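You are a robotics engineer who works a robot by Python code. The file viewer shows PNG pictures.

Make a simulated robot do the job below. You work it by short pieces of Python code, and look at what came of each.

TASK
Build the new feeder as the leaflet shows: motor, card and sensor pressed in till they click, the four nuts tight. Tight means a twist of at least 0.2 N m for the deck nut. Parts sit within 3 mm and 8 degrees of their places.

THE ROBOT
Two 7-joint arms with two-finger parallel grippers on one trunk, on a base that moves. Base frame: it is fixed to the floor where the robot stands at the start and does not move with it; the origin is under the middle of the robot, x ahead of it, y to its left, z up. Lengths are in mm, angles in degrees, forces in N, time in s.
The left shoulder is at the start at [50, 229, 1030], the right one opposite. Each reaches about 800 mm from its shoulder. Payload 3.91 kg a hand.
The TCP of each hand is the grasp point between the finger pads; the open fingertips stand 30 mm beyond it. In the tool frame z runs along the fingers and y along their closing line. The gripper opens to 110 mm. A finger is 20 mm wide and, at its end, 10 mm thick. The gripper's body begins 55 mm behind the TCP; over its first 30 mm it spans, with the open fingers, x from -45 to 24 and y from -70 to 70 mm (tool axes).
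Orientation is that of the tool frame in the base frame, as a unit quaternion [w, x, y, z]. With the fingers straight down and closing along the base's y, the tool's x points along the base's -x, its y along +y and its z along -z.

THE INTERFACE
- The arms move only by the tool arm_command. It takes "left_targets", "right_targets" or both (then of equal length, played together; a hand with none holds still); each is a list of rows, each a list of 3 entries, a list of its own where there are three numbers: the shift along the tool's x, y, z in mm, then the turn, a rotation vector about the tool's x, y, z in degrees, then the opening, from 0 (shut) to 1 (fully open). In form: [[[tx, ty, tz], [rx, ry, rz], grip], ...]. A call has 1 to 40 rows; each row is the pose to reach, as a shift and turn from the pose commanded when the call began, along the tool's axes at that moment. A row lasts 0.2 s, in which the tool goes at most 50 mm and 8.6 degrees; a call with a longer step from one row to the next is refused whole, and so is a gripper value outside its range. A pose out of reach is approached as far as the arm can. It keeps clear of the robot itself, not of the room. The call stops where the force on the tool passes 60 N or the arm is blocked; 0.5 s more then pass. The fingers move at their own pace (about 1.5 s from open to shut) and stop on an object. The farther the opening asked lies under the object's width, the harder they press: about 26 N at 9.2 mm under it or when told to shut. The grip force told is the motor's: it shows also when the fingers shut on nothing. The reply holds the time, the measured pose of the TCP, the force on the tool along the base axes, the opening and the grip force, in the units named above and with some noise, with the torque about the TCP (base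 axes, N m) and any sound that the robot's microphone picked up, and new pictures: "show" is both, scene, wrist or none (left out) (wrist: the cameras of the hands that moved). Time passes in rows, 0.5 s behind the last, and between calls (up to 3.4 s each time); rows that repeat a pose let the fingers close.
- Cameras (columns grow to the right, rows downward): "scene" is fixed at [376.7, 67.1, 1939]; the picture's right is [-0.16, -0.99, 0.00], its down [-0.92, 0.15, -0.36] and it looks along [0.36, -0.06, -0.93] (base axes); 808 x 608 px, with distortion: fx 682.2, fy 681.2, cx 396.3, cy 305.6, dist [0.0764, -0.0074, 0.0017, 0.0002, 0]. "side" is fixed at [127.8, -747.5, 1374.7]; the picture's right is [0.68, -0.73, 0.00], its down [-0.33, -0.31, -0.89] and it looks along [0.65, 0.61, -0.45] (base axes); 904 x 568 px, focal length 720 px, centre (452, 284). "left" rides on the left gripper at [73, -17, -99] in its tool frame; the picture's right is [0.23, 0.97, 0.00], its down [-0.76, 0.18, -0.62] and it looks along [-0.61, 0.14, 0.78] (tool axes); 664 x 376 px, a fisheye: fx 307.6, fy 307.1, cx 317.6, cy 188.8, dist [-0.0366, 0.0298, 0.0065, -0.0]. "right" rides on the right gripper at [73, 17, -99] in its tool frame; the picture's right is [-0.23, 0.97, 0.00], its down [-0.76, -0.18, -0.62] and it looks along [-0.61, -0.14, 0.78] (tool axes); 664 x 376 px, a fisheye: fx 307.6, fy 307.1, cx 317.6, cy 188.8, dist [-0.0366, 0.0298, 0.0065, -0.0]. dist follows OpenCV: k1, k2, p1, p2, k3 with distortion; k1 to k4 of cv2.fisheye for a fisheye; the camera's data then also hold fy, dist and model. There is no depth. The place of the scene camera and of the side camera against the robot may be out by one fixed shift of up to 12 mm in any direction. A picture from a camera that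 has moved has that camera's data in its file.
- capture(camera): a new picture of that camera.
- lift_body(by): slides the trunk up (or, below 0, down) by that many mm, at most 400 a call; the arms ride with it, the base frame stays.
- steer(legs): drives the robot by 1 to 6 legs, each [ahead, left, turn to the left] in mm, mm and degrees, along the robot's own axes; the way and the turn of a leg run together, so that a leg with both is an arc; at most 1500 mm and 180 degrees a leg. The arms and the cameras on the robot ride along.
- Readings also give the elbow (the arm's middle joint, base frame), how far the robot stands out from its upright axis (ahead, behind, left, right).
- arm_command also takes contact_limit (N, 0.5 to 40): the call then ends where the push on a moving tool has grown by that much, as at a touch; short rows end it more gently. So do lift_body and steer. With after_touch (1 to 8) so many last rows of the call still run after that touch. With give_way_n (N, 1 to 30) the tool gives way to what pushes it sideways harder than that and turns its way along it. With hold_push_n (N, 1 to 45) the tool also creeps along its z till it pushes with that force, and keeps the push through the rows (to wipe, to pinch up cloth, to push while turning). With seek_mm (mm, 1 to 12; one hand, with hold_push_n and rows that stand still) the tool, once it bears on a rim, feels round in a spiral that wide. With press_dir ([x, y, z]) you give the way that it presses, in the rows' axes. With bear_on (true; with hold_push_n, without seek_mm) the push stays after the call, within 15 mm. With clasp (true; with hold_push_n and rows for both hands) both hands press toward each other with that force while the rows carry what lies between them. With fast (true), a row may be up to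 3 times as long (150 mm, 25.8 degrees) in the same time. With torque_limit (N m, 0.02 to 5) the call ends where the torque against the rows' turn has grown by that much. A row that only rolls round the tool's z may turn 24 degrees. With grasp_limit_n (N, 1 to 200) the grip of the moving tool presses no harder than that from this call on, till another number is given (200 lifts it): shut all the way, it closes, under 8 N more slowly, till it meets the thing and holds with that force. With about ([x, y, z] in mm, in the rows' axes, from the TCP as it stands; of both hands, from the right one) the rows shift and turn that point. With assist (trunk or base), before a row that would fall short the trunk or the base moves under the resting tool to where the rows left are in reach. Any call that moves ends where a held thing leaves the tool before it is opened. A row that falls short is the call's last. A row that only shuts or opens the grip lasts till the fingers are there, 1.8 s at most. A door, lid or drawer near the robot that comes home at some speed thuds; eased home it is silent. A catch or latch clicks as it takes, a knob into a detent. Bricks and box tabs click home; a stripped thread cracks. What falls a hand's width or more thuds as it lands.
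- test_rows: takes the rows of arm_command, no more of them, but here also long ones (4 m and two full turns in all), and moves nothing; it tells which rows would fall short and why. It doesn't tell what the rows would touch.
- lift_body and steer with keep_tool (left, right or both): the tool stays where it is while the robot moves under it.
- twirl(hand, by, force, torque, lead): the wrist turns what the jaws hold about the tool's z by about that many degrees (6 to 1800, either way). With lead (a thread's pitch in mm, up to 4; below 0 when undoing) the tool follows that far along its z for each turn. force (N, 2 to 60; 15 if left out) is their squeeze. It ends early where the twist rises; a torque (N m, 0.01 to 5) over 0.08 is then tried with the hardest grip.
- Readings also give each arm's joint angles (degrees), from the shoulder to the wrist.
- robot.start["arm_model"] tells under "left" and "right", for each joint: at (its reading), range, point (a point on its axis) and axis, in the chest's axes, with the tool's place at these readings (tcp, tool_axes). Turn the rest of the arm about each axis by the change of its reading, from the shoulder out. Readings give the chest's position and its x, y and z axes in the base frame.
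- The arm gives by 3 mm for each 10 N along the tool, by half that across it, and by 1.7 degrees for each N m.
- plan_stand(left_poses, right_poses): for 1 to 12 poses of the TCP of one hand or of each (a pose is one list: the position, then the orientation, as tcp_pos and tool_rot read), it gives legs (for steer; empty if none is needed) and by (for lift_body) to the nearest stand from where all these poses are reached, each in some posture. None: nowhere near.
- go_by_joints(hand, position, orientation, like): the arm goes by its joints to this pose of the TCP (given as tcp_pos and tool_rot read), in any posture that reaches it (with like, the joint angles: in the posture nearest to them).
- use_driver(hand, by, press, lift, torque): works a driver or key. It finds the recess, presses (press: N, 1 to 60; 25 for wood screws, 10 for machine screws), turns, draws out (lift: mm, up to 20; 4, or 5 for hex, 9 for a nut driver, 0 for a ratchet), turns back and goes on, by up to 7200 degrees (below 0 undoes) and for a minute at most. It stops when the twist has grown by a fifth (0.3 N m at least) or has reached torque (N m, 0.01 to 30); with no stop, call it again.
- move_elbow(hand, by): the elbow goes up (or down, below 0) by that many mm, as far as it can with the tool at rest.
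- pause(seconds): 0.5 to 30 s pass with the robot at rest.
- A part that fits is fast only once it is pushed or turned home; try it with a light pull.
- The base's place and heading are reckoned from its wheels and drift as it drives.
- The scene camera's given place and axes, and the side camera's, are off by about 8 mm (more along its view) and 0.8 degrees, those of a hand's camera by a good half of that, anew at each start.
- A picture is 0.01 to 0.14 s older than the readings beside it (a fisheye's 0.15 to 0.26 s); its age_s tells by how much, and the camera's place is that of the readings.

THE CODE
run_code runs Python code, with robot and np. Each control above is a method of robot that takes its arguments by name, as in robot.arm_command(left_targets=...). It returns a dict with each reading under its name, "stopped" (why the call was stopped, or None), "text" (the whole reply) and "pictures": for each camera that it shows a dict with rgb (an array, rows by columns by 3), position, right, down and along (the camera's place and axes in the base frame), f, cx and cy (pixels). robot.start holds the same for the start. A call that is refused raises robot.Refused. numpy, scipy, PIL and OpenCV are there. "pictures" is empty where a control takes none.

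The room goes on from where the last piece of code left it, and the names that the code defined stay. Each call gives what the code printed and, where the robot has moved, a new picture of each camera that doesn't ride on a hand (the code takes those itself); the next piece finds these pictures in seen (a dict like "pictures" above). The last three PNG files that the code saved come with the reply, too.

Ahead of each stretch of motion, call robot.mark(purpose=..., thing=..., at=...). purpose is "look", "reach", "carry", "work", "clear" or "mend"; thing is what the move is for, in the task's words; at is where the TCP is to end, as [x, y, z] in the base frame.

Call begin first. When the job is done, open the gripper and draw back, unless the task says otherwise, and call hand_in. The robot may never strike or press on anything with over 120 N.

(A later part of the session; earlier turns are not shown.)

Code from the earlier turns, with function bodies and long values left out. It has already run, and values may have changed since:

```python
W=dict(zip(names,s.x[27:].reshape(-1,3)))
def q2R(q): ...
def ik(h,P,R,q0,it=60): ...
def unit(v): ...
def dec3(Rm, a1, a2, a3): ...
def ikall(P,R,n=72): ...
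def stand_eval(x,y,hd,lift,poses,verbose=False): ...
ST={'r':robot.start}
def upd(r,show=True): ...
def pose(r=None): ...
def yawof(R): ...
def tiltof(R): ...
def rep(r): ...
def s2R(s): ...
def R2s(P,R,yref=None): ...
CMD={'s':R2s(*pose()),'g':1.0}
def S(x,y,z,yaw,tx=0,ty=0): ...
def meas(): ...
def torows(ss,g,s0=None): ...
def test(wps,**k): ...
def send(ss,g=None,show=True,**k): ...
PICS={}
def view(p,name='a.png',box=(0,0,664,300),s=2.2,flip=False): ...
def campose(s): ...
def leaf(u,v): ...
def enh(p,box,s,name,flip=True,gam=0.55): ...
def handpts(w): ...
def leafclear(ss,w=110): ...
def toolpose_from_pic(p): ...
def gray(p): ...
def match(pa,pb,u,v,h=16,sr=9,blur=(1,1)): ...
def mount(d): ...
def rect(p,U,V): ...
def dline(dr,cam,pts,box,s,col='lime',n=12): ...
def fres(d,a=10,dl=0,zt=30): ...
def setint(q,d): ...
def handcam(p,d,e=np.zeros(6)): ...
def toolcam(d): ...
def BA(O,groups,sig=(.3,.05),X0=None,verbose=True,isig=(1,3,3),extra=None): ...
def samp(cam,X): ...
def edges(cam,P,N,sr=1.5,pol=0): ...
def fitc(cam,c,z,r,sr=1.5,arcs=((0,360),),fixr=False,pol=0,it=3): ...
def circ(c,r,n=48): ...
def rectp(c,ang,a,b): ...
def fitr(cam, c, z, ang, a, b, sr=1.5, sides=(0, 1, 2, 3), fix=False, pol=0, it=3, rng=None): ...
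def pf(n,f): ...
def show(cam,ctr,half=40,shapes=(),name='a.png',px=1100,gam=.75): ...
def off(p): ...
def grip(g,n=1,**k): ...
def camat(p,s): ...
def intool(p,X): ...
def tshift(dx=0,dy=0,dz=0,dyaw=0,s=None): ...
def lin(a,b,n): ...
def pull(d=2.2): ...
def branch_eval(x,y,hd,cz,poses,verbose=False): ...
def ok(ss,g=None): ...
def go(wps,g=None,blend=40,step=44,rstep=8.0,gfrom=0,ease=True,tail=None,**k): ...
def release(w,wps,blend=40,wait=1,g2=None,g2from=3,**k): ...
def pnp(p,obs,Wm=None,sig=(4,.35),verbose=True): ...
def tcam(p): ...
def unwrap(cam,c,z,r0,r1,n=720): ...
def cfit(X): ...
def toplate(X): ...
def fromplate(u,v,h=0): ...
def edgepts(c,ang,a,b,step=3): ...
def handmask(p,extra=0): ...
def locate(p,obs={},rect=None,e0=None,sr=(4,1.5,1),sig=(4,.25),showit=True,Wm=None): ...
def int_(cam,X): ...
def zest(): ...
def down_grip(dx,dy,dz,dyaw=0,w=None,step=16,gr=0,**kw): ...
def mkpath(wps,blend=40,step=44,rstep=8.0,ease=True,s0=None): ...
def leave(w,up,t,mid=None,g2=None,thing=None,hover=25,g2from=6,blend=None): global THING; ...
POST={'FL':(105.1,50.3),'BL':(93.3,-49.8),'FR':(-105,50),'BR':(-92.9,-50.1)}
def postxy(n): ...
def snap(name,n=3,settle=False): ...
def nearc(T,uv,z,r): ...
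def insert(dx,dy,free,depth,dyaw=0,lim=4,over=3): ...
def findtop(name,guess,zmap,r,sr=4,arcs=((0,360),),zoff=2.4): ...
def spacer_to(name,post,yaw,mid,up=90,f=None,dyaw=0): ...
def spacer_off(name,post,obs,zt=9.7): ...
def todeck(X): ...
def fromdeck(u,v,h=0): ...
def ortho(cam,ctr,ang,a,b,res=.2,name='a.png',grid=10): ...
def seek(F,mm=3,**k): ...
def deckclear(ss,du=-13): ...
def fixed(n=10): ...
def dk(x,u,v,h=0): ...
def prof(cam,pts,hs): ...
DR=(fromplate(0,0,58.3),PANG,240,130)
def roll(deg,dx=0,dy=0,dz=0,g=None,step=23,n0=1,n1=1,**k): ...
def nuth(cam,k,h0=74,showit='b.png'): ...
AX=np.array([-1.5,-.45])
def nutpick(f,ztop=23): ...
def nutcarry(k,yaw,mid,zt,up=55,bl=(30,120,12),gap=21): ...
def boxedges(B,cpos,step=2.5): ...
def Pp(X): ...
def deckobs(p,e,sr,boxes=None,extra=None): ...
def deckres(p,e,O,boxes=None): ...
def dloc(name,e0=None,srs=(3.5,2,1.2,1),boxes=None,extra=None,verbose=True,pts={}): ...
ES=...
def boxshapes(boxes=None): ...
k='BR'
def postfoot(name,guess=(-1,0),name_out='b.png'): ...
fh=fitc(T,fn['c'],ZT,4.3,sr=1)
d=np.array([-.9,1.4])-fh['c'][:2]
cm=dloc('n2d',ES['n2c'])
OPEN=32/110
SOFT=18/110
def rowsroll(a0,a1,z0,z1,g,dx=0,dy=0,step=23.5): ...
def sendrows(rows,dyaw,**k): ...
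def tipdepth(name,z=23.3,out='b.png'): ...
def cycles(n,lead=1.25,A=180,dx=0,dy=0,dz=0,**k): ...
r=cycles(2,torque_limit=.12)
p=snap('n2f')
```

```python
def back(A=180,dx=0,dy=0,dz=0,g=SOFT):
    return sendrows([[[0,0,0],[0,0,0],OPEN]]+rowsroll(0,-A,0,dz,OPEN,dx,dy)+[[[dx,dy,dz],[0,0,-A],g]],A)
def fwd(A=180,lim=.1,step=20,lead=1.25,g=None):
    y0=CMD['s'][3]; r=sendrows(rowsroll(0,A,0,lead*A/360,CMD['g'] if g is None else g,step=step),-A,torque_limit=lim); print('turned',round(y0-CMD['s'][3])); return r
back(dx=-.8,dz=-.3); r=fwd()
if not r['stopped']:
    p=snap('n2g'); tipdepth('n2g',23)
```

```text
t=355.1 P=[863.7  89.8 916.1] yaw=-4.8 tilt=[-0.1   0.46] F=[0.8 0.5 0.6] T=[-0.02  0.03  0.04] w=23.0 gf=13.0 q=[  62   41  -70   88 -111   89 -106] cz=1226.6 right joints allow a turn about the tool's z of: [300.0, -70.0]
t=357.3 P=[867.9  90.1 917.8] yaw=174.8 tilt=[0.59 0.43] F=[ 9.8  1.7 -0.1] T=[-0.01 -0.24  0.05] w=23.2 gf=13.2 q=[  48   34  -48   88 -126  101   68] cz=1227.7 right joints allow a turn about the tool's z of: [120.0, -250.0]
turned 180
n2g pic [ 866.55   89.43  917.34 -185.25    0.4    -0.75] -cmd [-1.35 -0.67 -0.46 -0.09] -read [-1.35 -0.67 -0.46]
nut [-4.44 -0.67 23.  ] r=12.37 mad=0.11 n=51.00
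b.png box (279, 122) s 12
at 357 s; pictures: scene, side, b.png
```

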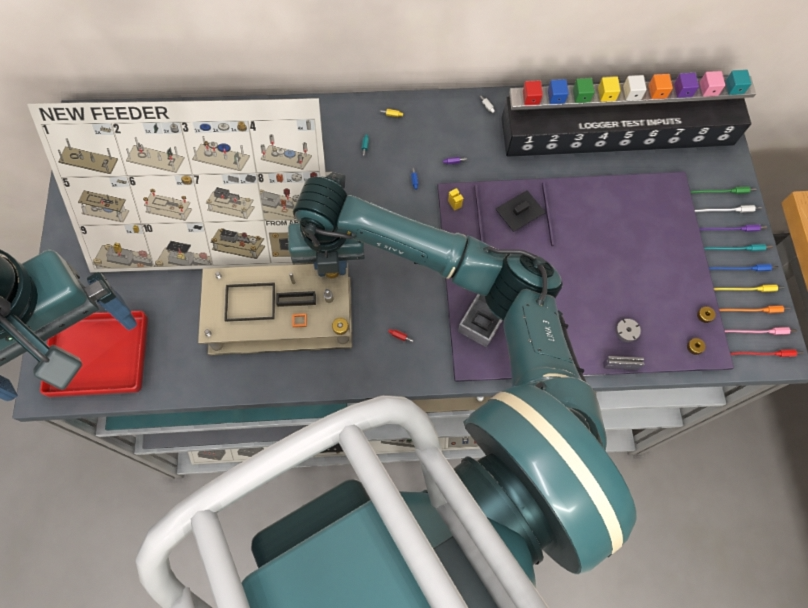

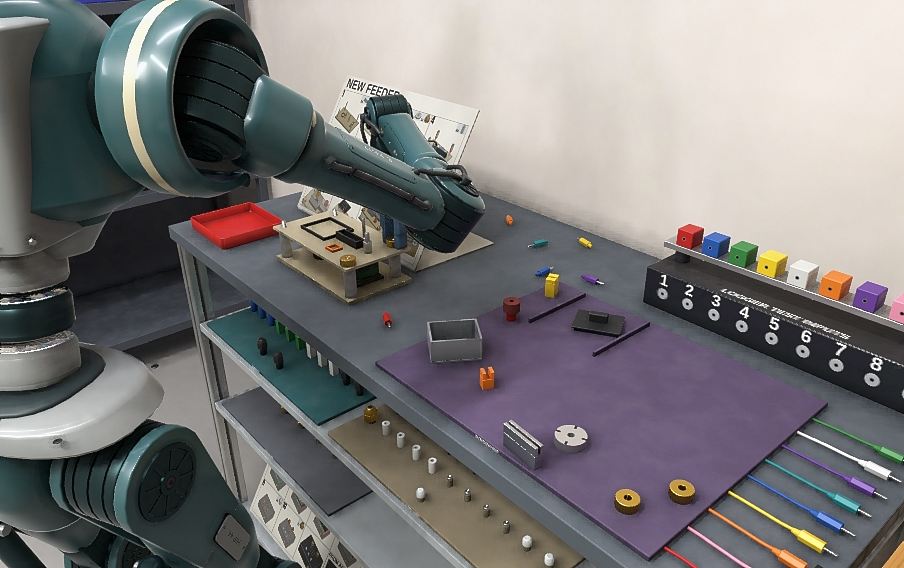

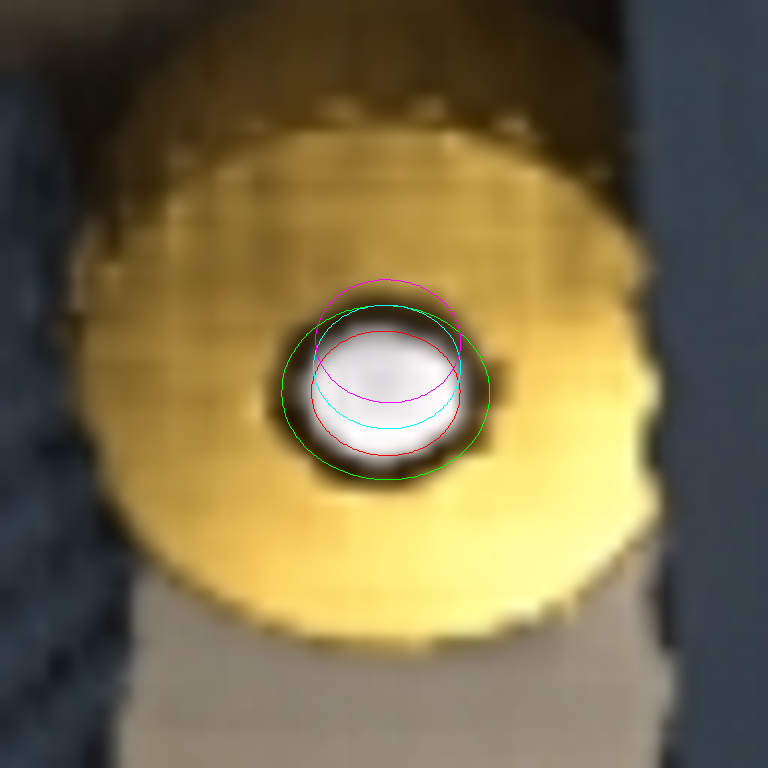

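```python
back(dx=2.2,dy=-.2,dz=-.3); 
p=snap('n2h'); tipdepth('n2h',23,'a.png')
r=fwd(step=16)
```

```text
Traceback (most recent call last):
  File "code120", line 2, in <module>
    back(dx=2.2,dy=-.2,dz=-.3);
    ~~~~^^^^^^^^^^^^^^^^^^^^^^
  File "code119", line 3, in back
    return sendrows([[[0,0,0],[0,0,0],OPEN]]+rowsroll(0,-A,0,dz,OPEN,dx,dy)+[[[dx,dy,dz],[0,0,-A],g]],A)
  File "code117", line 6, in sendrows
    y0=CMD['s'][3]; r=upd(robot.arm_command(right_targets=rows,**k)); CMD['g']=rows[-1][2]
                          ~~~~~~~~~~~~~~~~~^^^^^^^^^^^^^^^^^^^^^^^^
Refused: row 2 steps farther than a row can; nothing moved
at 357 s; pictures: scene, side
```

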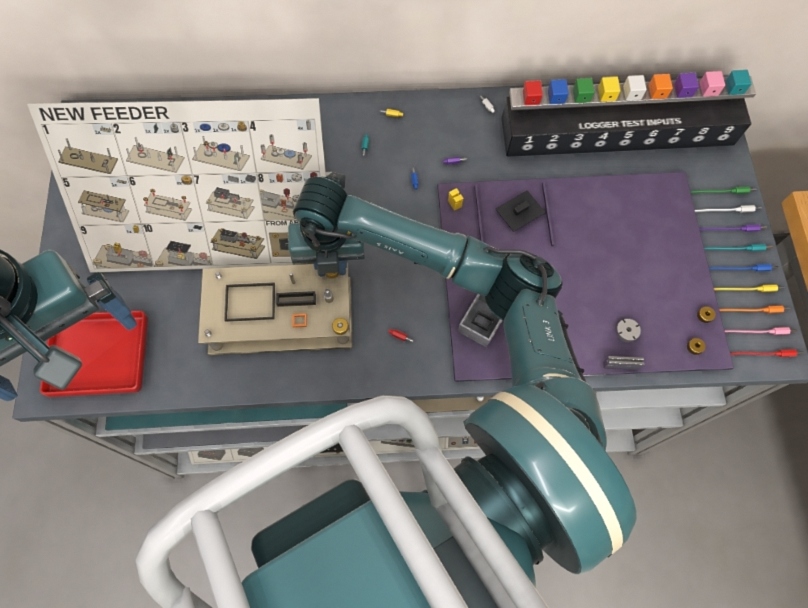

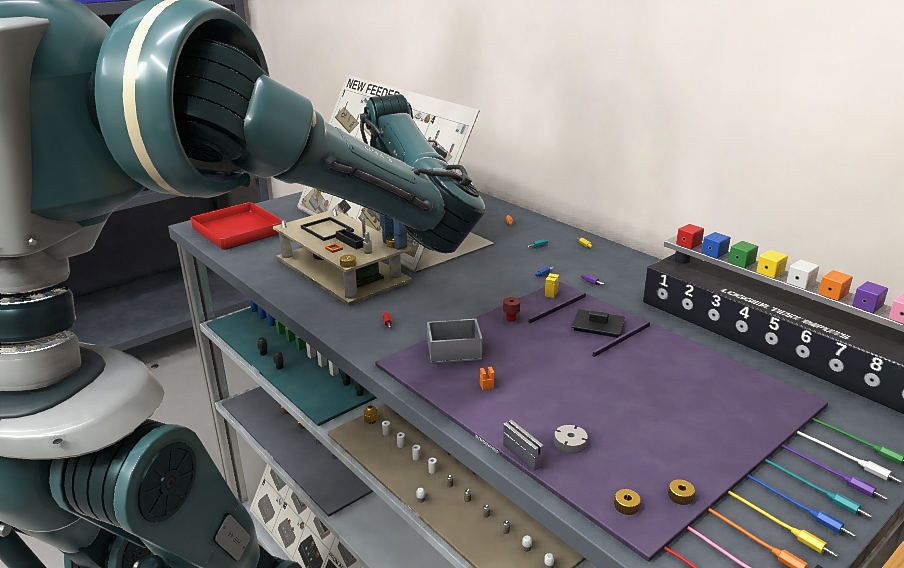

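```python
def rowsroll(a0,a1,z0,z1,g,dx=0,dy=0,step=23.5,ramp=False):
    n=int(np.ceil(abs(a1-a0)/step)); return [[[dx*((i+1)/n if ramp else 1),dy*((i+1)/n if ramp else 1),z0+(z1-z0)*(i+1)/n],[0,0,a0+(a1-a0)*(i+1)/n],g] for i in range(n)]
def back(A=180,dx=0,dy=0,dz=0,g=SOFT):
    return sendrows([[[0,0,0],[0,0,0],OPEN]]+rowsroll(0,-A,0,dz,OPEN,dx,dy,ramp=True)+[[[dx,dy,dz],[0,0,-A],g]],A)
def cycles(n,lead=1.25,A=180,dx=0,dy=0,dz=0,**k):
    rows=[]; z=0
    for i in range(n):
        rows+=[[[0 if i==0 else dx,0 if i==0 else dy,z],[0,0,0],OPEN]]; z2=z+(dz if i==0 else 0)
        rows+=rowsroll(0,-A,z,z2,OPEN,dx,dy,ramp=i==0); z=z2
        rows+=[[[dx,dy,z],[0,0,-A],SOFT]]+rowsroll(-A,0,z,z+lead*A/360,SOFT,dx,dy); z+=lead*A/360
    return sendrows(rows,0,**k)
back(dx=2.2,dy=-.2,dz=-.3); 
p=snap('n2h'); tipdepth('n2h',23,'a.png')
r=fwd(step=16)
```

```text
t=361.1 P=[866.3  90.1 916.8] yaw=-4.9 tilt=[-0.45  0.25] F=[-0.1 -1.2  0.1] T=[-0.07  0.01  0.07] w=23.1 gf=13.1 q=[  62   40  -70   87 -110   90 -106] cz=1227.8 right joints allow a turn about the tool's z of: [300.0, -60.0]
n2h pic [865.05  89.85 916.49  -4.9    0.27   0.48] -cmd [-1.25 -0.25 -0.31  0.03] -read [-1.25 -0.25 -0.31]
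nut [-2.35 -0.49 23.  ] r=12.96 mad=0.12 n=51.00
a.png box (278, 119) s 12
t=361.9 P=[865.9  90.2 916.7] yaw=-12.4 tilt=[-0.44  0.16] F=[-1.3 -0.3  0.7] T=[-0.05  0.02 -0.04] w=23.1 gf=12.7 q=[  62   40  -70   87 -111   90  -99] cz=1227.8 right joints allow a turn about the tool's z of: [290.0, -70.0] stopped in row 2 (right hand): the torque grew by the amount asked; the commanded pose is now the measured one
turned 7
at 362 s; pictures: scene, side, a.png
```

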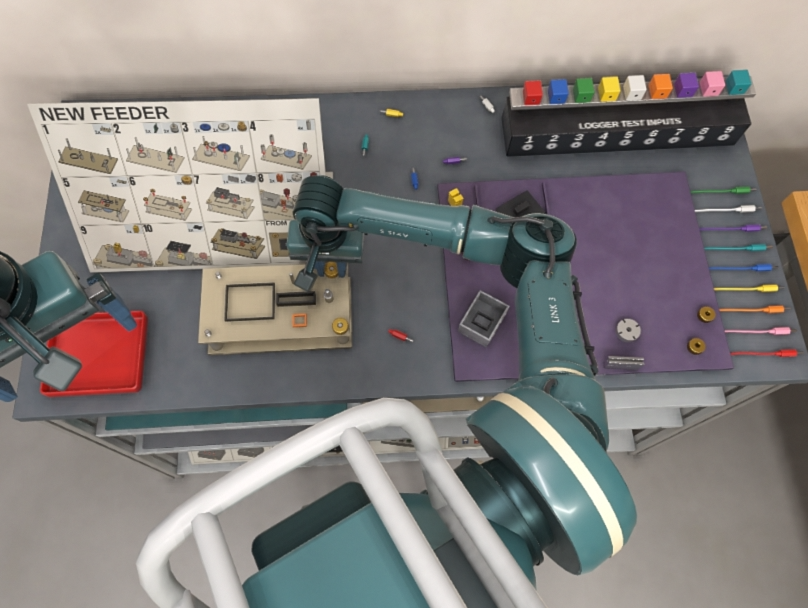

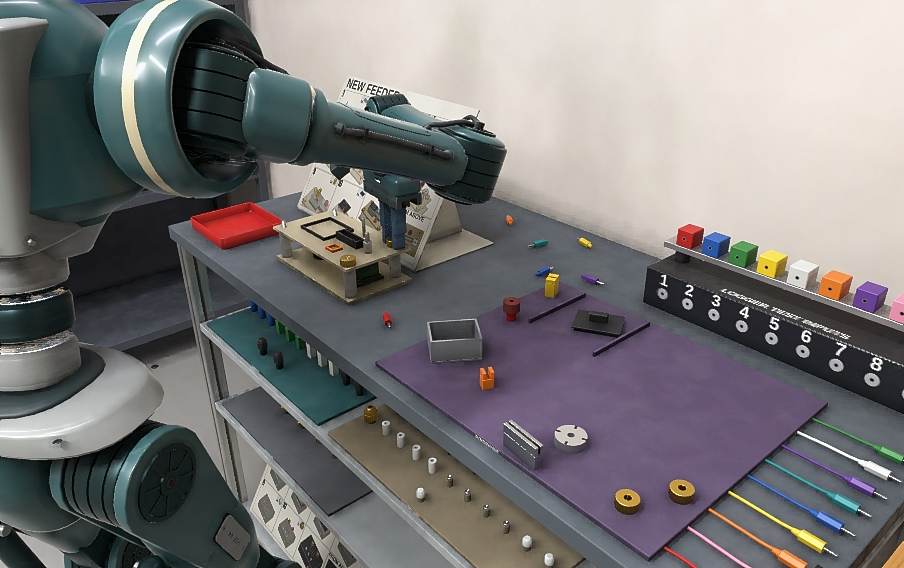

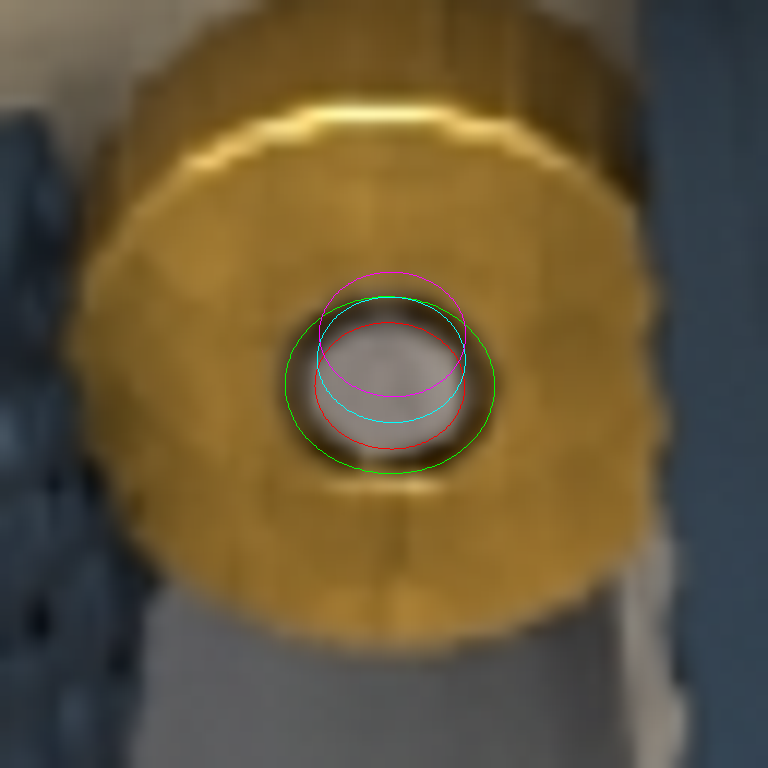

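```python
def tighten(A=100,step=4,lim=.32):
    y0=CMD['s'][3]; r=sendrows([[[0,0,0],[0,0,0],0]]+rowsroll(0,A,0,0,0,step=step),-A,torque_limit=lim); print('turned',round(y0-CMD['s'][3],1)); return r
r=tighten()
p=snap('n2i'); tipdepth('n2i',22,'a.png')
```

```text
t=363.6 P=[866.   90.3 916.7] yaw=-20.5 tilt=[-0.43  0.19] F=[-0.2 -0.3 -0.9] T=[ 0.04  0.05 -0.15] w=22.8 gf=25.1 q=[  61   40  -69   87 -111   90  -91] cz=1227.8 right joints allow a turn about the tool's z of: [280.0, -80.0] stopped in row 4 (right hand): the torque grew by the amount asked; the commanded pose is now the measured one
turned 8.1
n2i pic [865.49  90.05 916.87 -20.56   0.34   0.44] -cmd [-0.51 -0.25  0.17 -0.05] -read [-0.51 -0.25  0.17]
nut [-2.1  -0.47 22.  ] r=12.90 mad=0.06 n=48.00
a.png box (278, 119) s 12
at 364 s; pictures: scene, side, a.png
```

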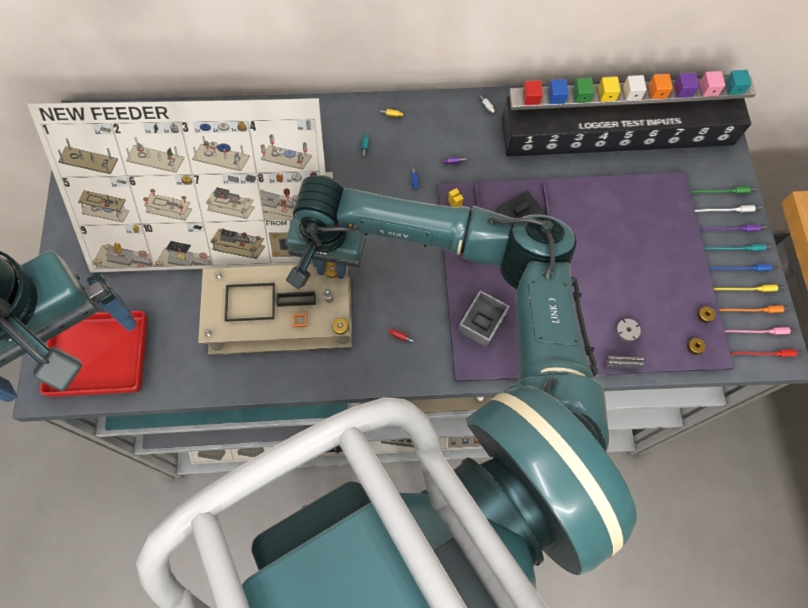

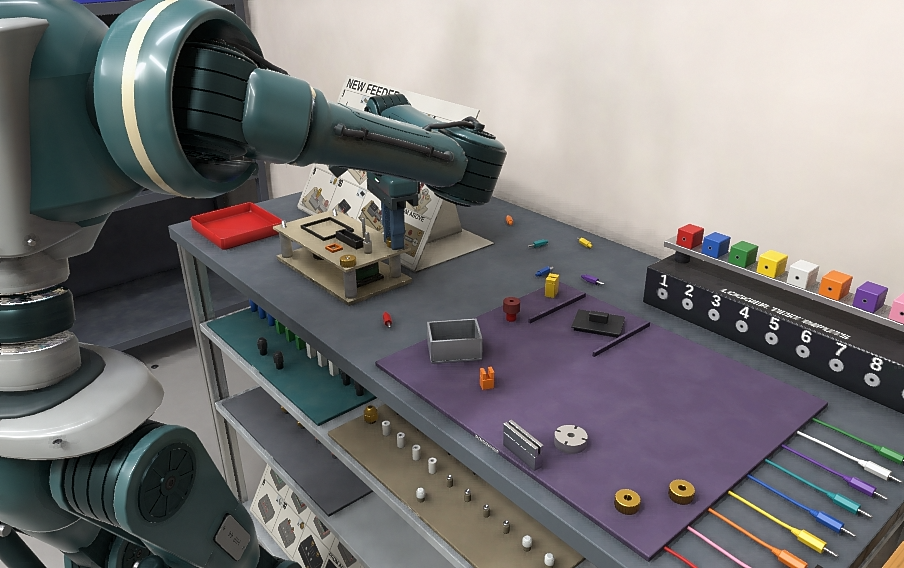

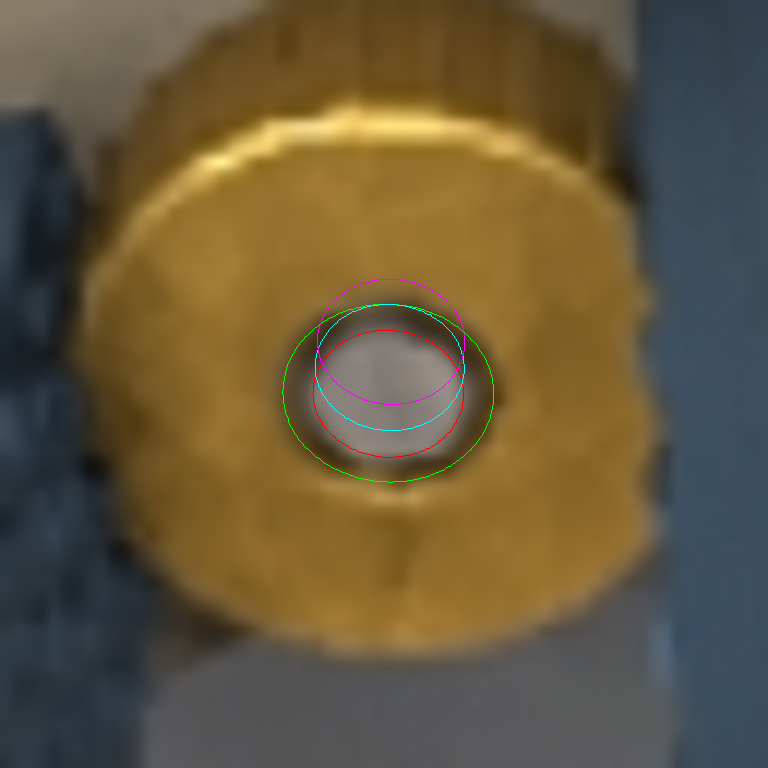

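```python
def nudge(a,n=2):
    rows=[[[0,0,0],[0,0,a*(i+1)/n],0] for i in range(n)]; rows+=[rows[-1]]*2
    y0=CMD['s'][3]; r=sendrows(rows,-a); print('turned',round(y0-CMD['s'][3],1),'Tz',r['right_wrist_torque'][2],[k_ for k_ in r if 'mean' in k_]); return r
r=nudge(4)
```

```text
t=364.4 P=[865.9  90.3 916.7] yaw=-23.3 tilt=[-0.43  0.2 ] F=[ 0.7 -0.8  0. ] T=[ 0.06 -0.02  0.38] w=22.9 gf=25.3 q=[  61   40  -69   87 -111   90  -88] cz=1227.8 right joints allow a turn about the tool's z of: [280.0, -80.0]
turned 2.8 Tz 0.38 ['left_mean force', 'right_mean force']
at 364 s; pictures: scene, side
```

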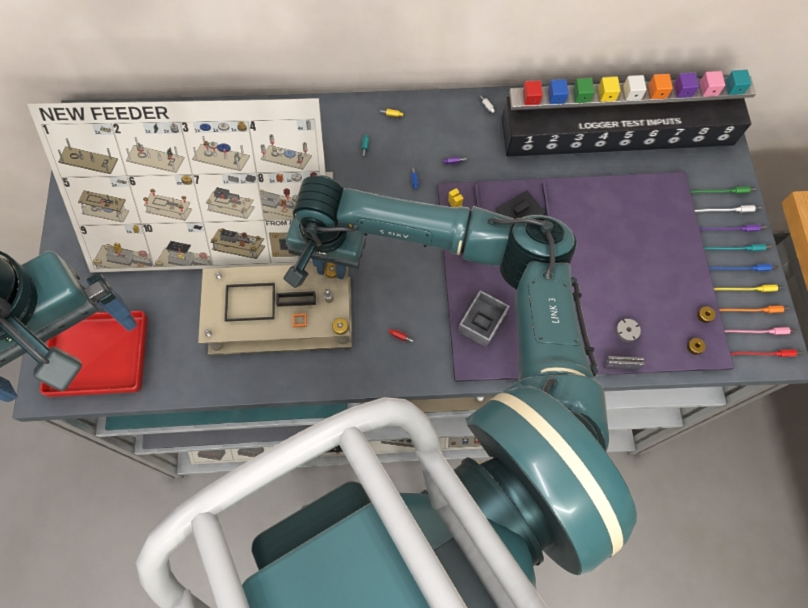

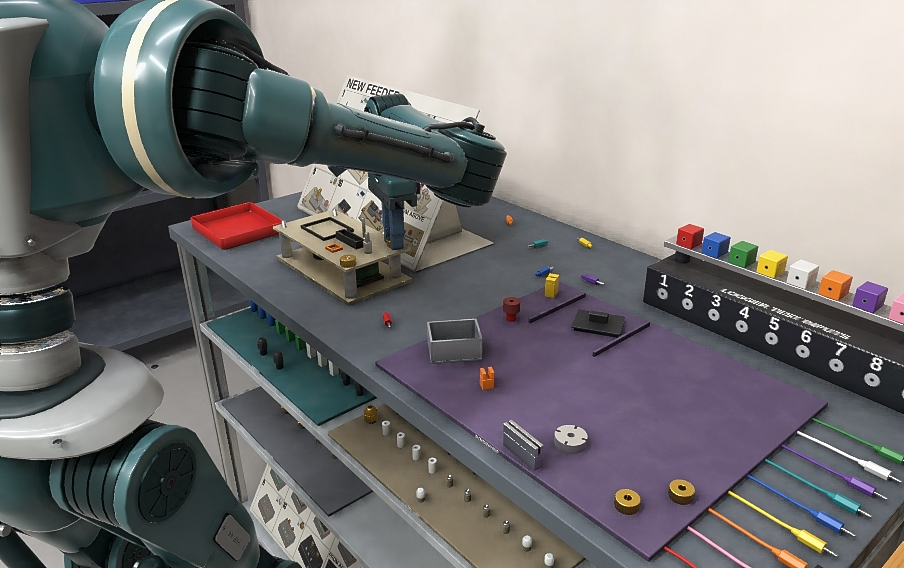

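```python
CMD['s'][4:]=0; CMD['s'][3]=-24; THING='nut'
t=S(706,-524.5,898,-118)
r=leave(35,34,t,mid=S(795,-200,950,-75),thing='nut',hover=25,blend=[16,150,25])
f=findtop('n3a',W['nut4'],835,12.5); view(PICS['n3a'],'a.png')
```

```text
t=369.2 P=[ 706.  -523.9  898.2] yaw=-118.0 tilt=[-0.37  0.18] F=[-0.3  0.5  0. ] T=[ 0.01 -0.01  0.01] w=35.0 gf=0.1 q=[  51  113 -105   78  -56   46  -88] cz=1227.9 right joints allow a turn about the tool's z of: [320.0, -90.0]
n3a pic [ 705.01 -524.88  896.89 -117.97    0.21    0.35] -cmd [-0.99 -0.38 -1.11  0.03] -read [-0.89 -0.88 -1.21]
n3a [ 1.21  1.72 60.8 ] r=12.43 mad=0.10 n=70.00
b.png box (269, 66) s 8
at 370 s; pictures: scene, side, b.png, a.png
```

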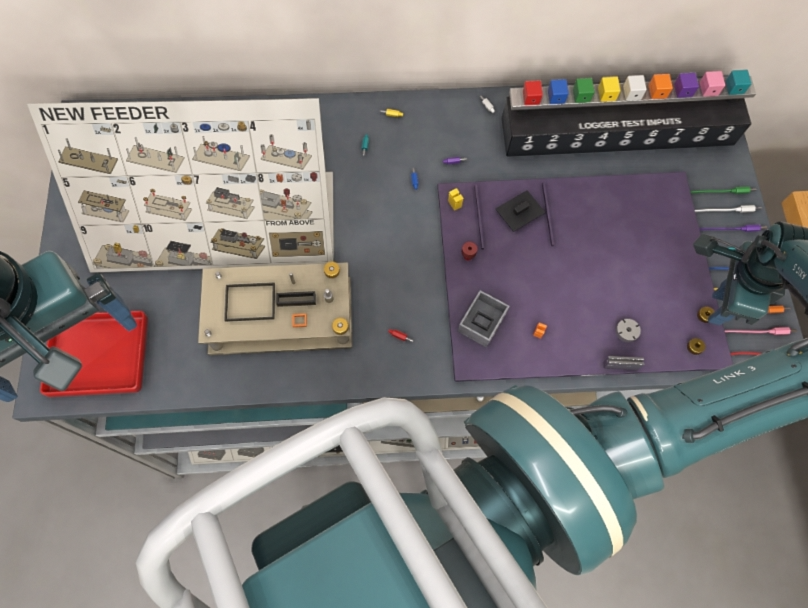

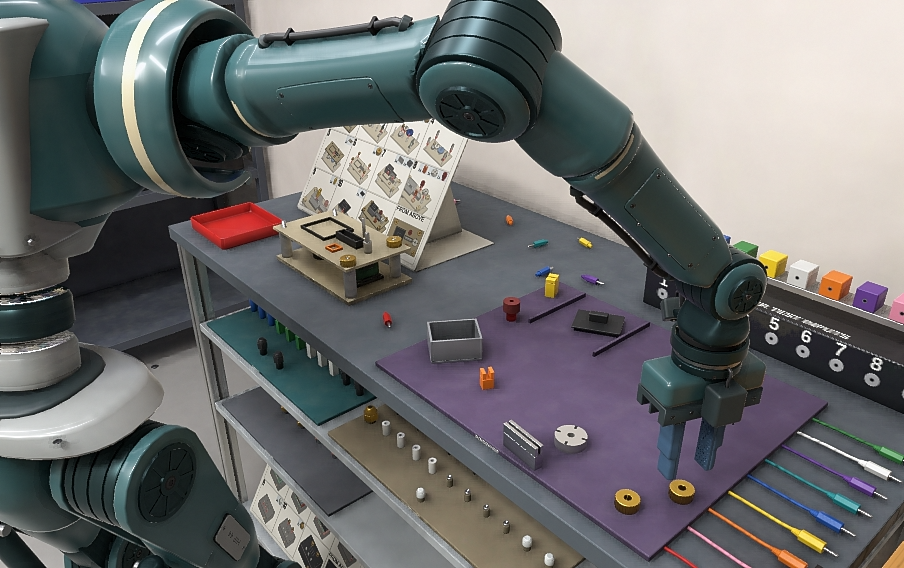

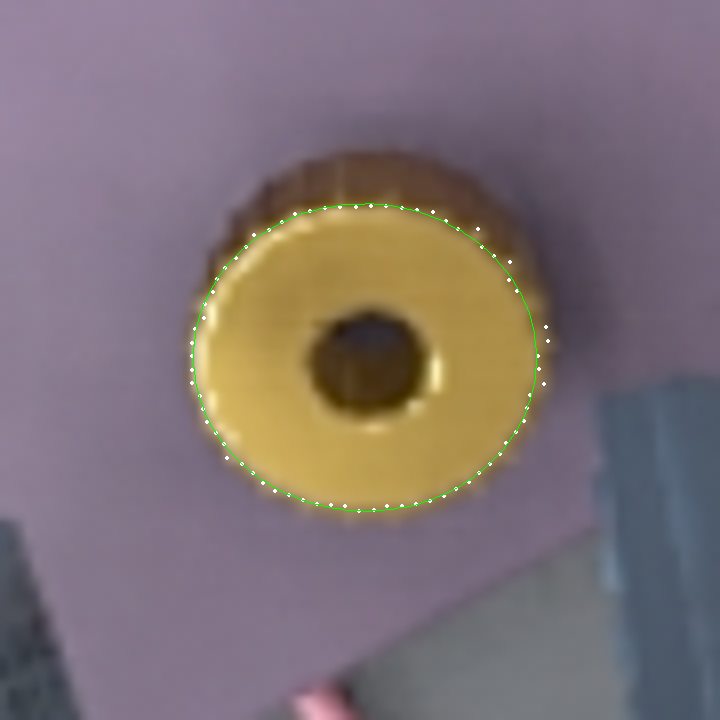

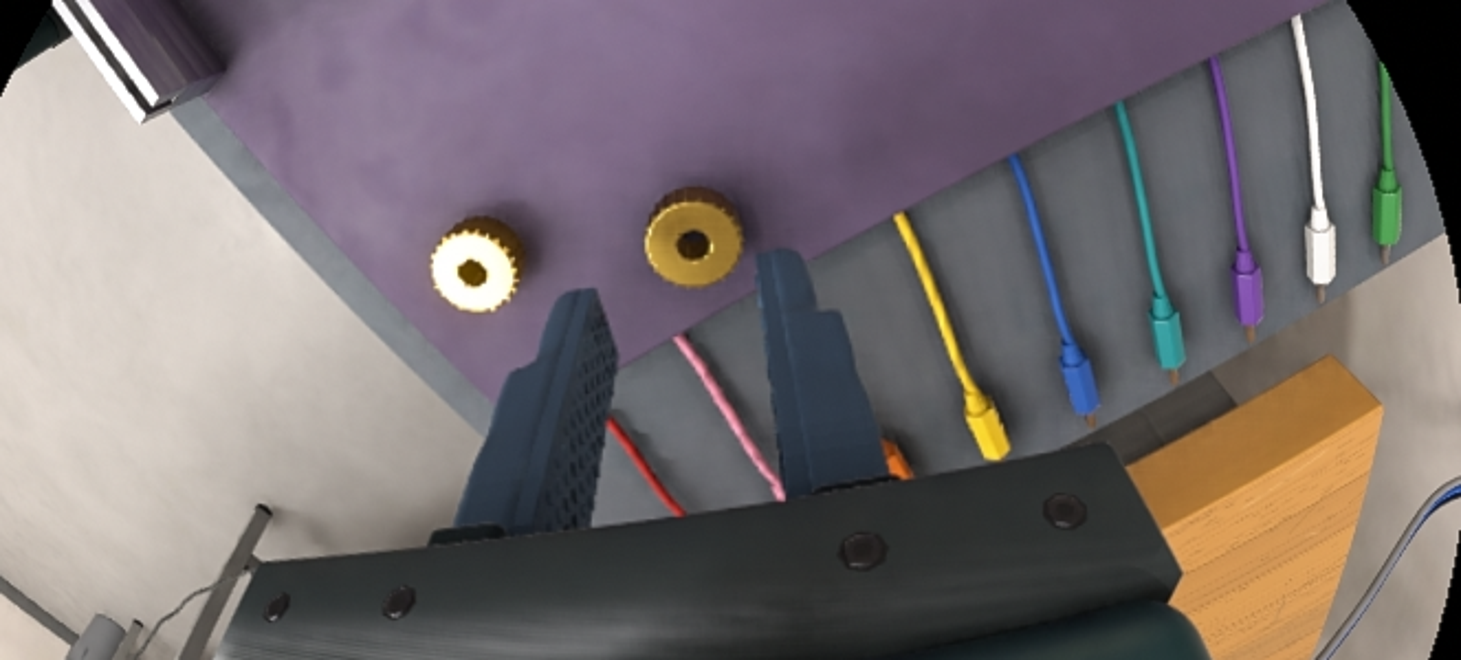

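```python
AX=np.array([-1.2,-.45])
fn=nutpick(f); ZT=fn['c'][2]
assert 20<ST['r']['right_grip_width']<26
k='FL'
r=nutcarry(k,20,[S(790,-170,972,-55),S(780,150,972,0)],ZT,bl=(30,150,70,12),gap=23)
p=snap('n3c',settle=True); view(p,'a.png')
f=postfoot('n3c',(-1,0))
T=tcam(PICS['n3c']); fn=fitc(T,AX,ZT,12.6,sr=1.5,arcs=((-60,50),(130,280))); pf('nut',fn); fh=fitc(T,fn['c'],ZT,4.3,sr=1); pf('hole',fh)
```

```text
t=371.7 P=[ 708.5 -522.7  859.9] yaw=-118.0 tilt=[-0.43  0.27] F=[0.2 0.7 0.4] T=[-0.02 -0.03  0.  ] w=24.2 gf=26.1 q=[  53  107 -112   74  -52   42  -90] cz=1227.9 right joints allow a turn about the tool's z of: [320.0, -90.0]
nb pic [ 708.13 -524.7   859.15 -117.87    0.25    0.35] -cmd [-0.92 -1.32 -1.05  0.13] -read [-0.37 -2.   -0.75]
hole [-1.39 -0.46 21.93] r=4.18 mad=0.09 n=70.00
nut [-1.08 -0.55 21.93] r=12.36 mad=0.08 n=51.00
t=377.2 P=[789.  297.6 957.8] yaw=19.8 tilt=[-0.46  0.62] F=[ 0.2  0.6 -0.2] T=[0. 0. 0.] w=23.6 gf=25.7 q=[  71    6  -75   66 -112   93 -117] cz=1228.9 right joints allow a turn about the tool's z of: [310.0, -50.0]
n3c pic [788.87 298.85 954.4   19.94   0.56   0.54] -cmd [-0.34  0.88  0.57 -0.06] -read [-0.03  1.25 -3.1 ]
foot [-0.55 -0.23 70.08] r=4.50 mad=0.11 n=29.00
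b.png box (287, 83) s 14
nut [-1.13 -0.19 21.93] r=12.67 mad=0.10 n=50.00
hole [-1.13 -0.31 21.93] r=4.19 mad=0.08 n=58.00
at 378 s; pictures: scene, side, a.png, b.png
```

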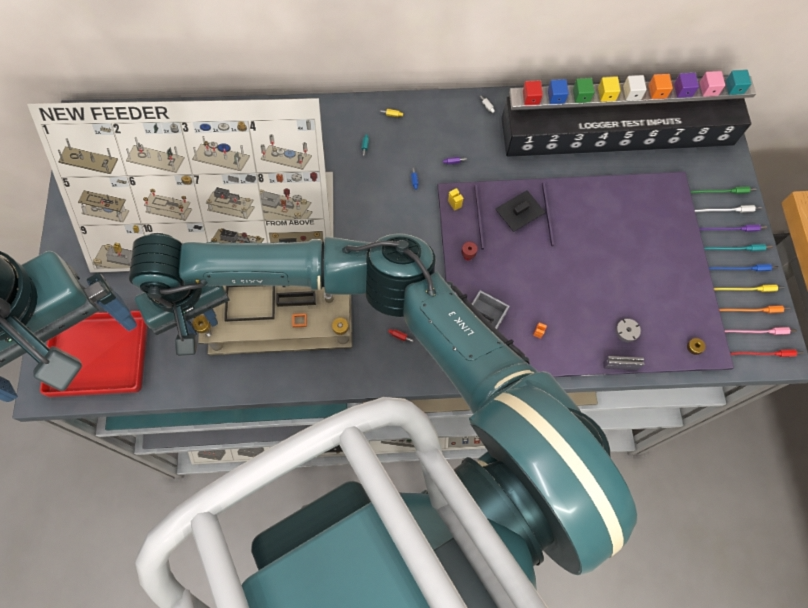

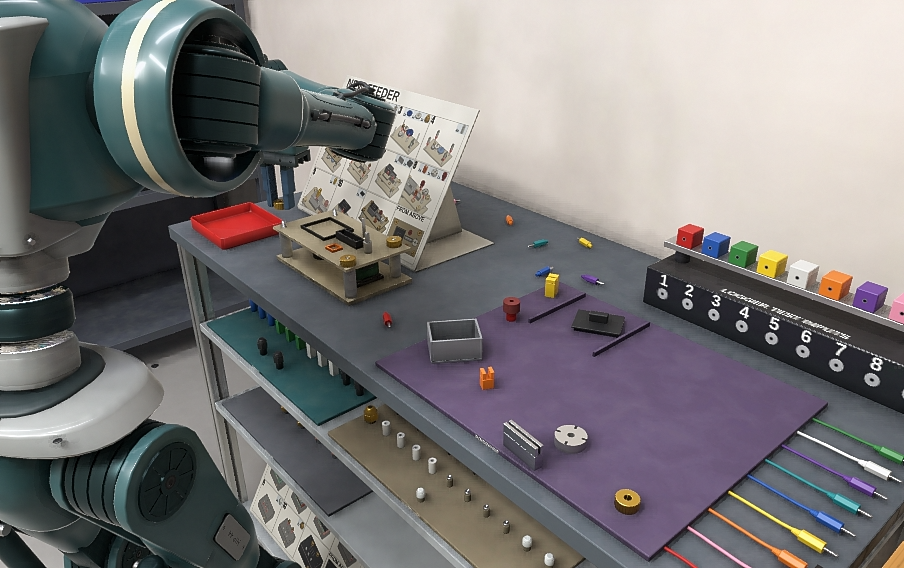

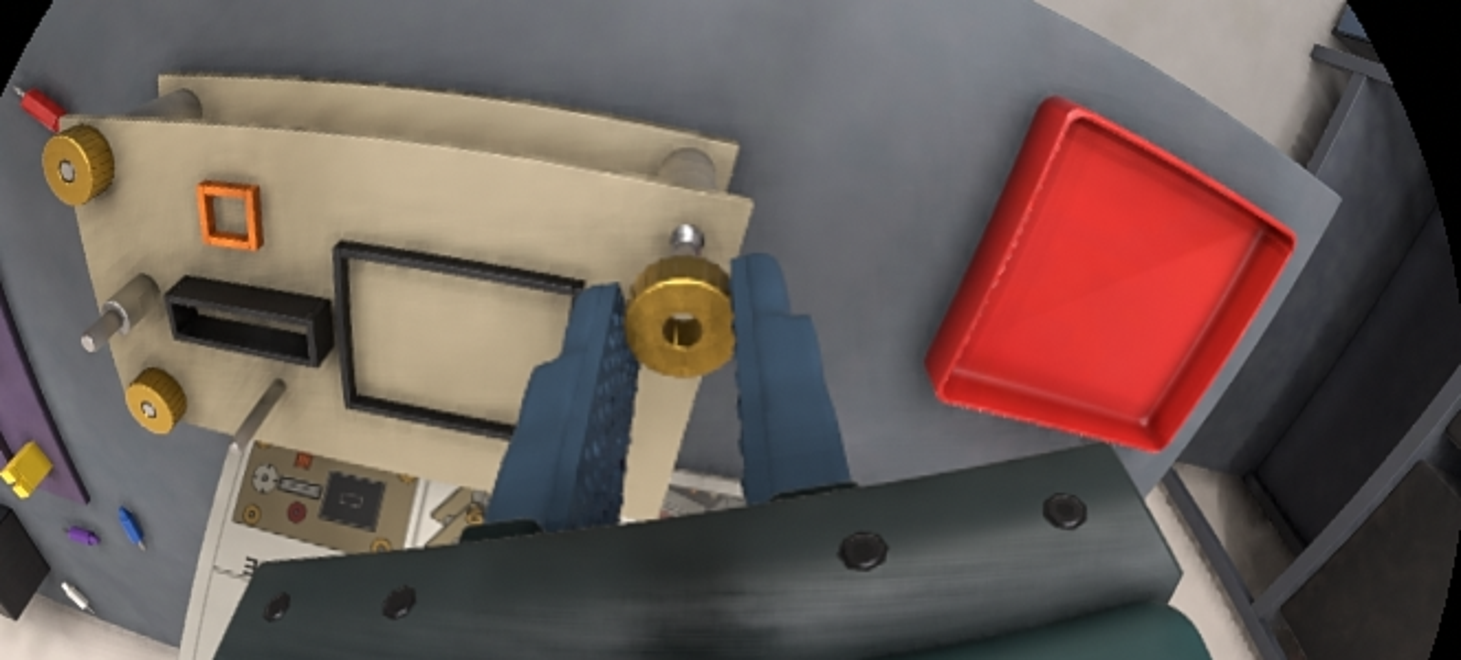

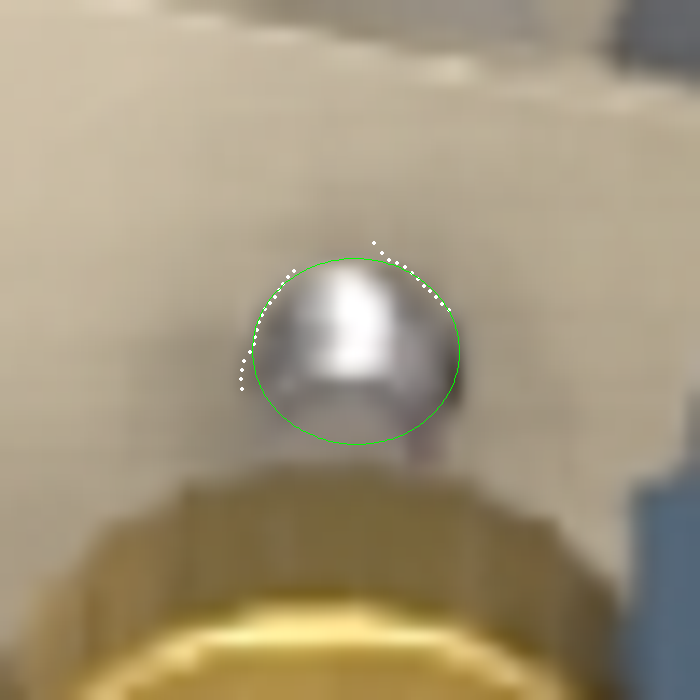

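```python
cm=dloc('n3c',np.array([0,-1.5,-.5,0,0,0.])); print(int_(cm,fromplate(*POST[k],58.3)))
try:
    c2=locate(PICS['n3c'],rect=DR); print(int_(c2,fromplate(*POST[k],58.3)))
except Exception as ex: print(ex)
show(cm,fromplate(20,20,60),(200,90),boxshapes()+[circ(fromplate(*POST[k],58.3),4.5),circ(fromplate(*POST['FR'],69.8),3),circ(fromplate(*POST['BR'],69.8),3)],'a.png',px=1600)
A,B=fixed(6); show(B,fromplate(*POST[k],80),(30,30),[circ(fromplate(*POST[k],69.6+23),12.5),circ(fromplate(*POST[k],69.6),3)],'b.png',px=900)
```

```text
n3c e [-2.12 -0.33  0.83 -0.21 -0.26 -0.28] +- [0.16 0.19 0.37] {'deck': 108, 'hop': 86, 'slot': 71, 'sen': 29} mad 0.08 tool [786.75 298.51 955.23  19.66   0.36   0.27]
[-2.05 -3.93 72.33]
e [-0.16 -3.59 -0.76 -0.09 -0.16 -0.22] +- [0.15 0.24 0.39 0.11 0.06 0.05] edges 158 mad 0.13 pts []
tool in map [788.71 295.26 953.64  19.72   0.47   0.38]
[-1.36 -0.37 70.77]
a.png box (-24, 39) s 4
b.png box (252, 185) s 15
at 378 s; pictures: a.png, b.png
```

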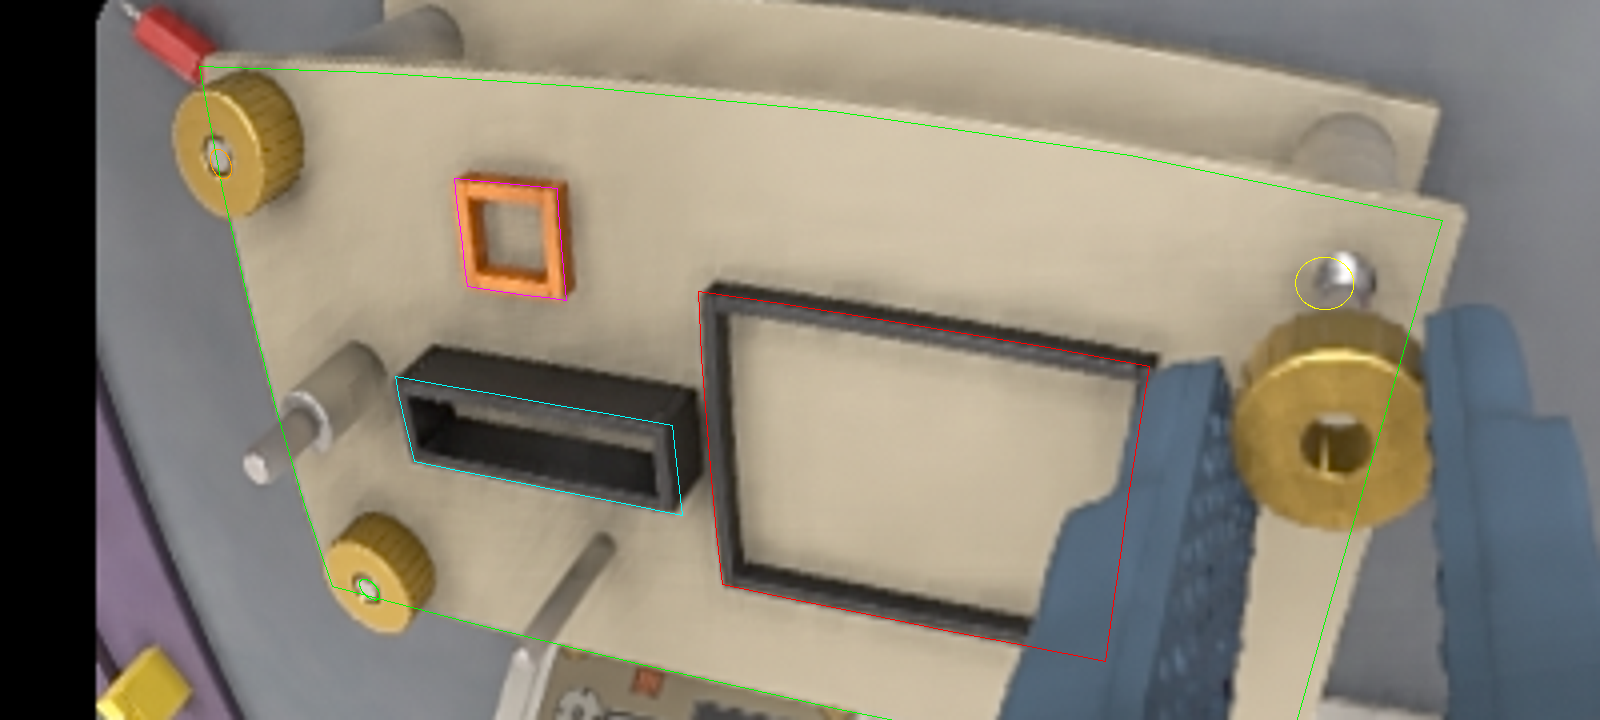

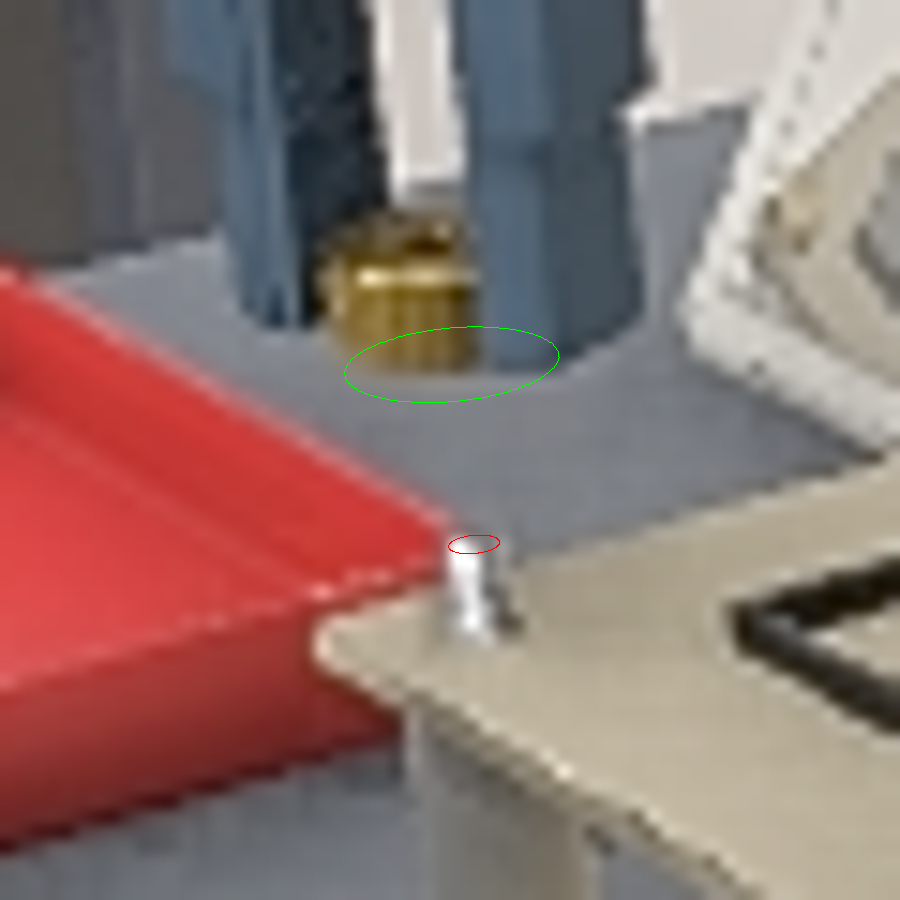

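```python
robot.mark(purpose='carry',thing='nut',at=tshift(0,0,-32)[:3].tolist())
z_before=np.mean([PICS['n3c']['tp'][2],PICS['n3c']['s'][2]])
sk=insert(0,0,24,34,lim=3,over=1)
p=snap('n3d'); print('sunk',z_before-np.mean([PICS['n3d']['tp'][2],zest()])); tipdepth('n3d',22,'a.png')
```

```text
t=380.2 P=[789.  298.5 923.5] yaw=19.8 tilt=[-0.46  0.62] F=[-0.1 -0.6  0.6] T=[-0.02 -0.01 -0.01] w=23.5 gf=26.6 q=[  69    6  -76   64 -113   90 -118] cz=1228.9 right joints allow a turn about the tool's z of: [310.0, -50.0] stopped in row 9 (right hand): the force on the tool changed by as much as was asked; the commanded pose now lies on the row's line, as far along as the tool got
STOPPED stopped in row 9 (right hand): the force on the tool changed by as much as was asked; the commanded pose now lies on the row's line, as far along as the tool got
sank 30.3 of 34
n3d pic [788.57 298.28 923.62  19.84   0.6    0.37] -cmd [-0.43 -0.22  0.12 -0.16] -read [-0.43 -0.22  0.12]
sunk 32.38944430254992
nut [-0.87 -0.06 22.  ] r=12.67 mad=0.11 n=49.00
a.png box (278, 117) s 12
at 380 s; pictures: scene, side, a.png
```

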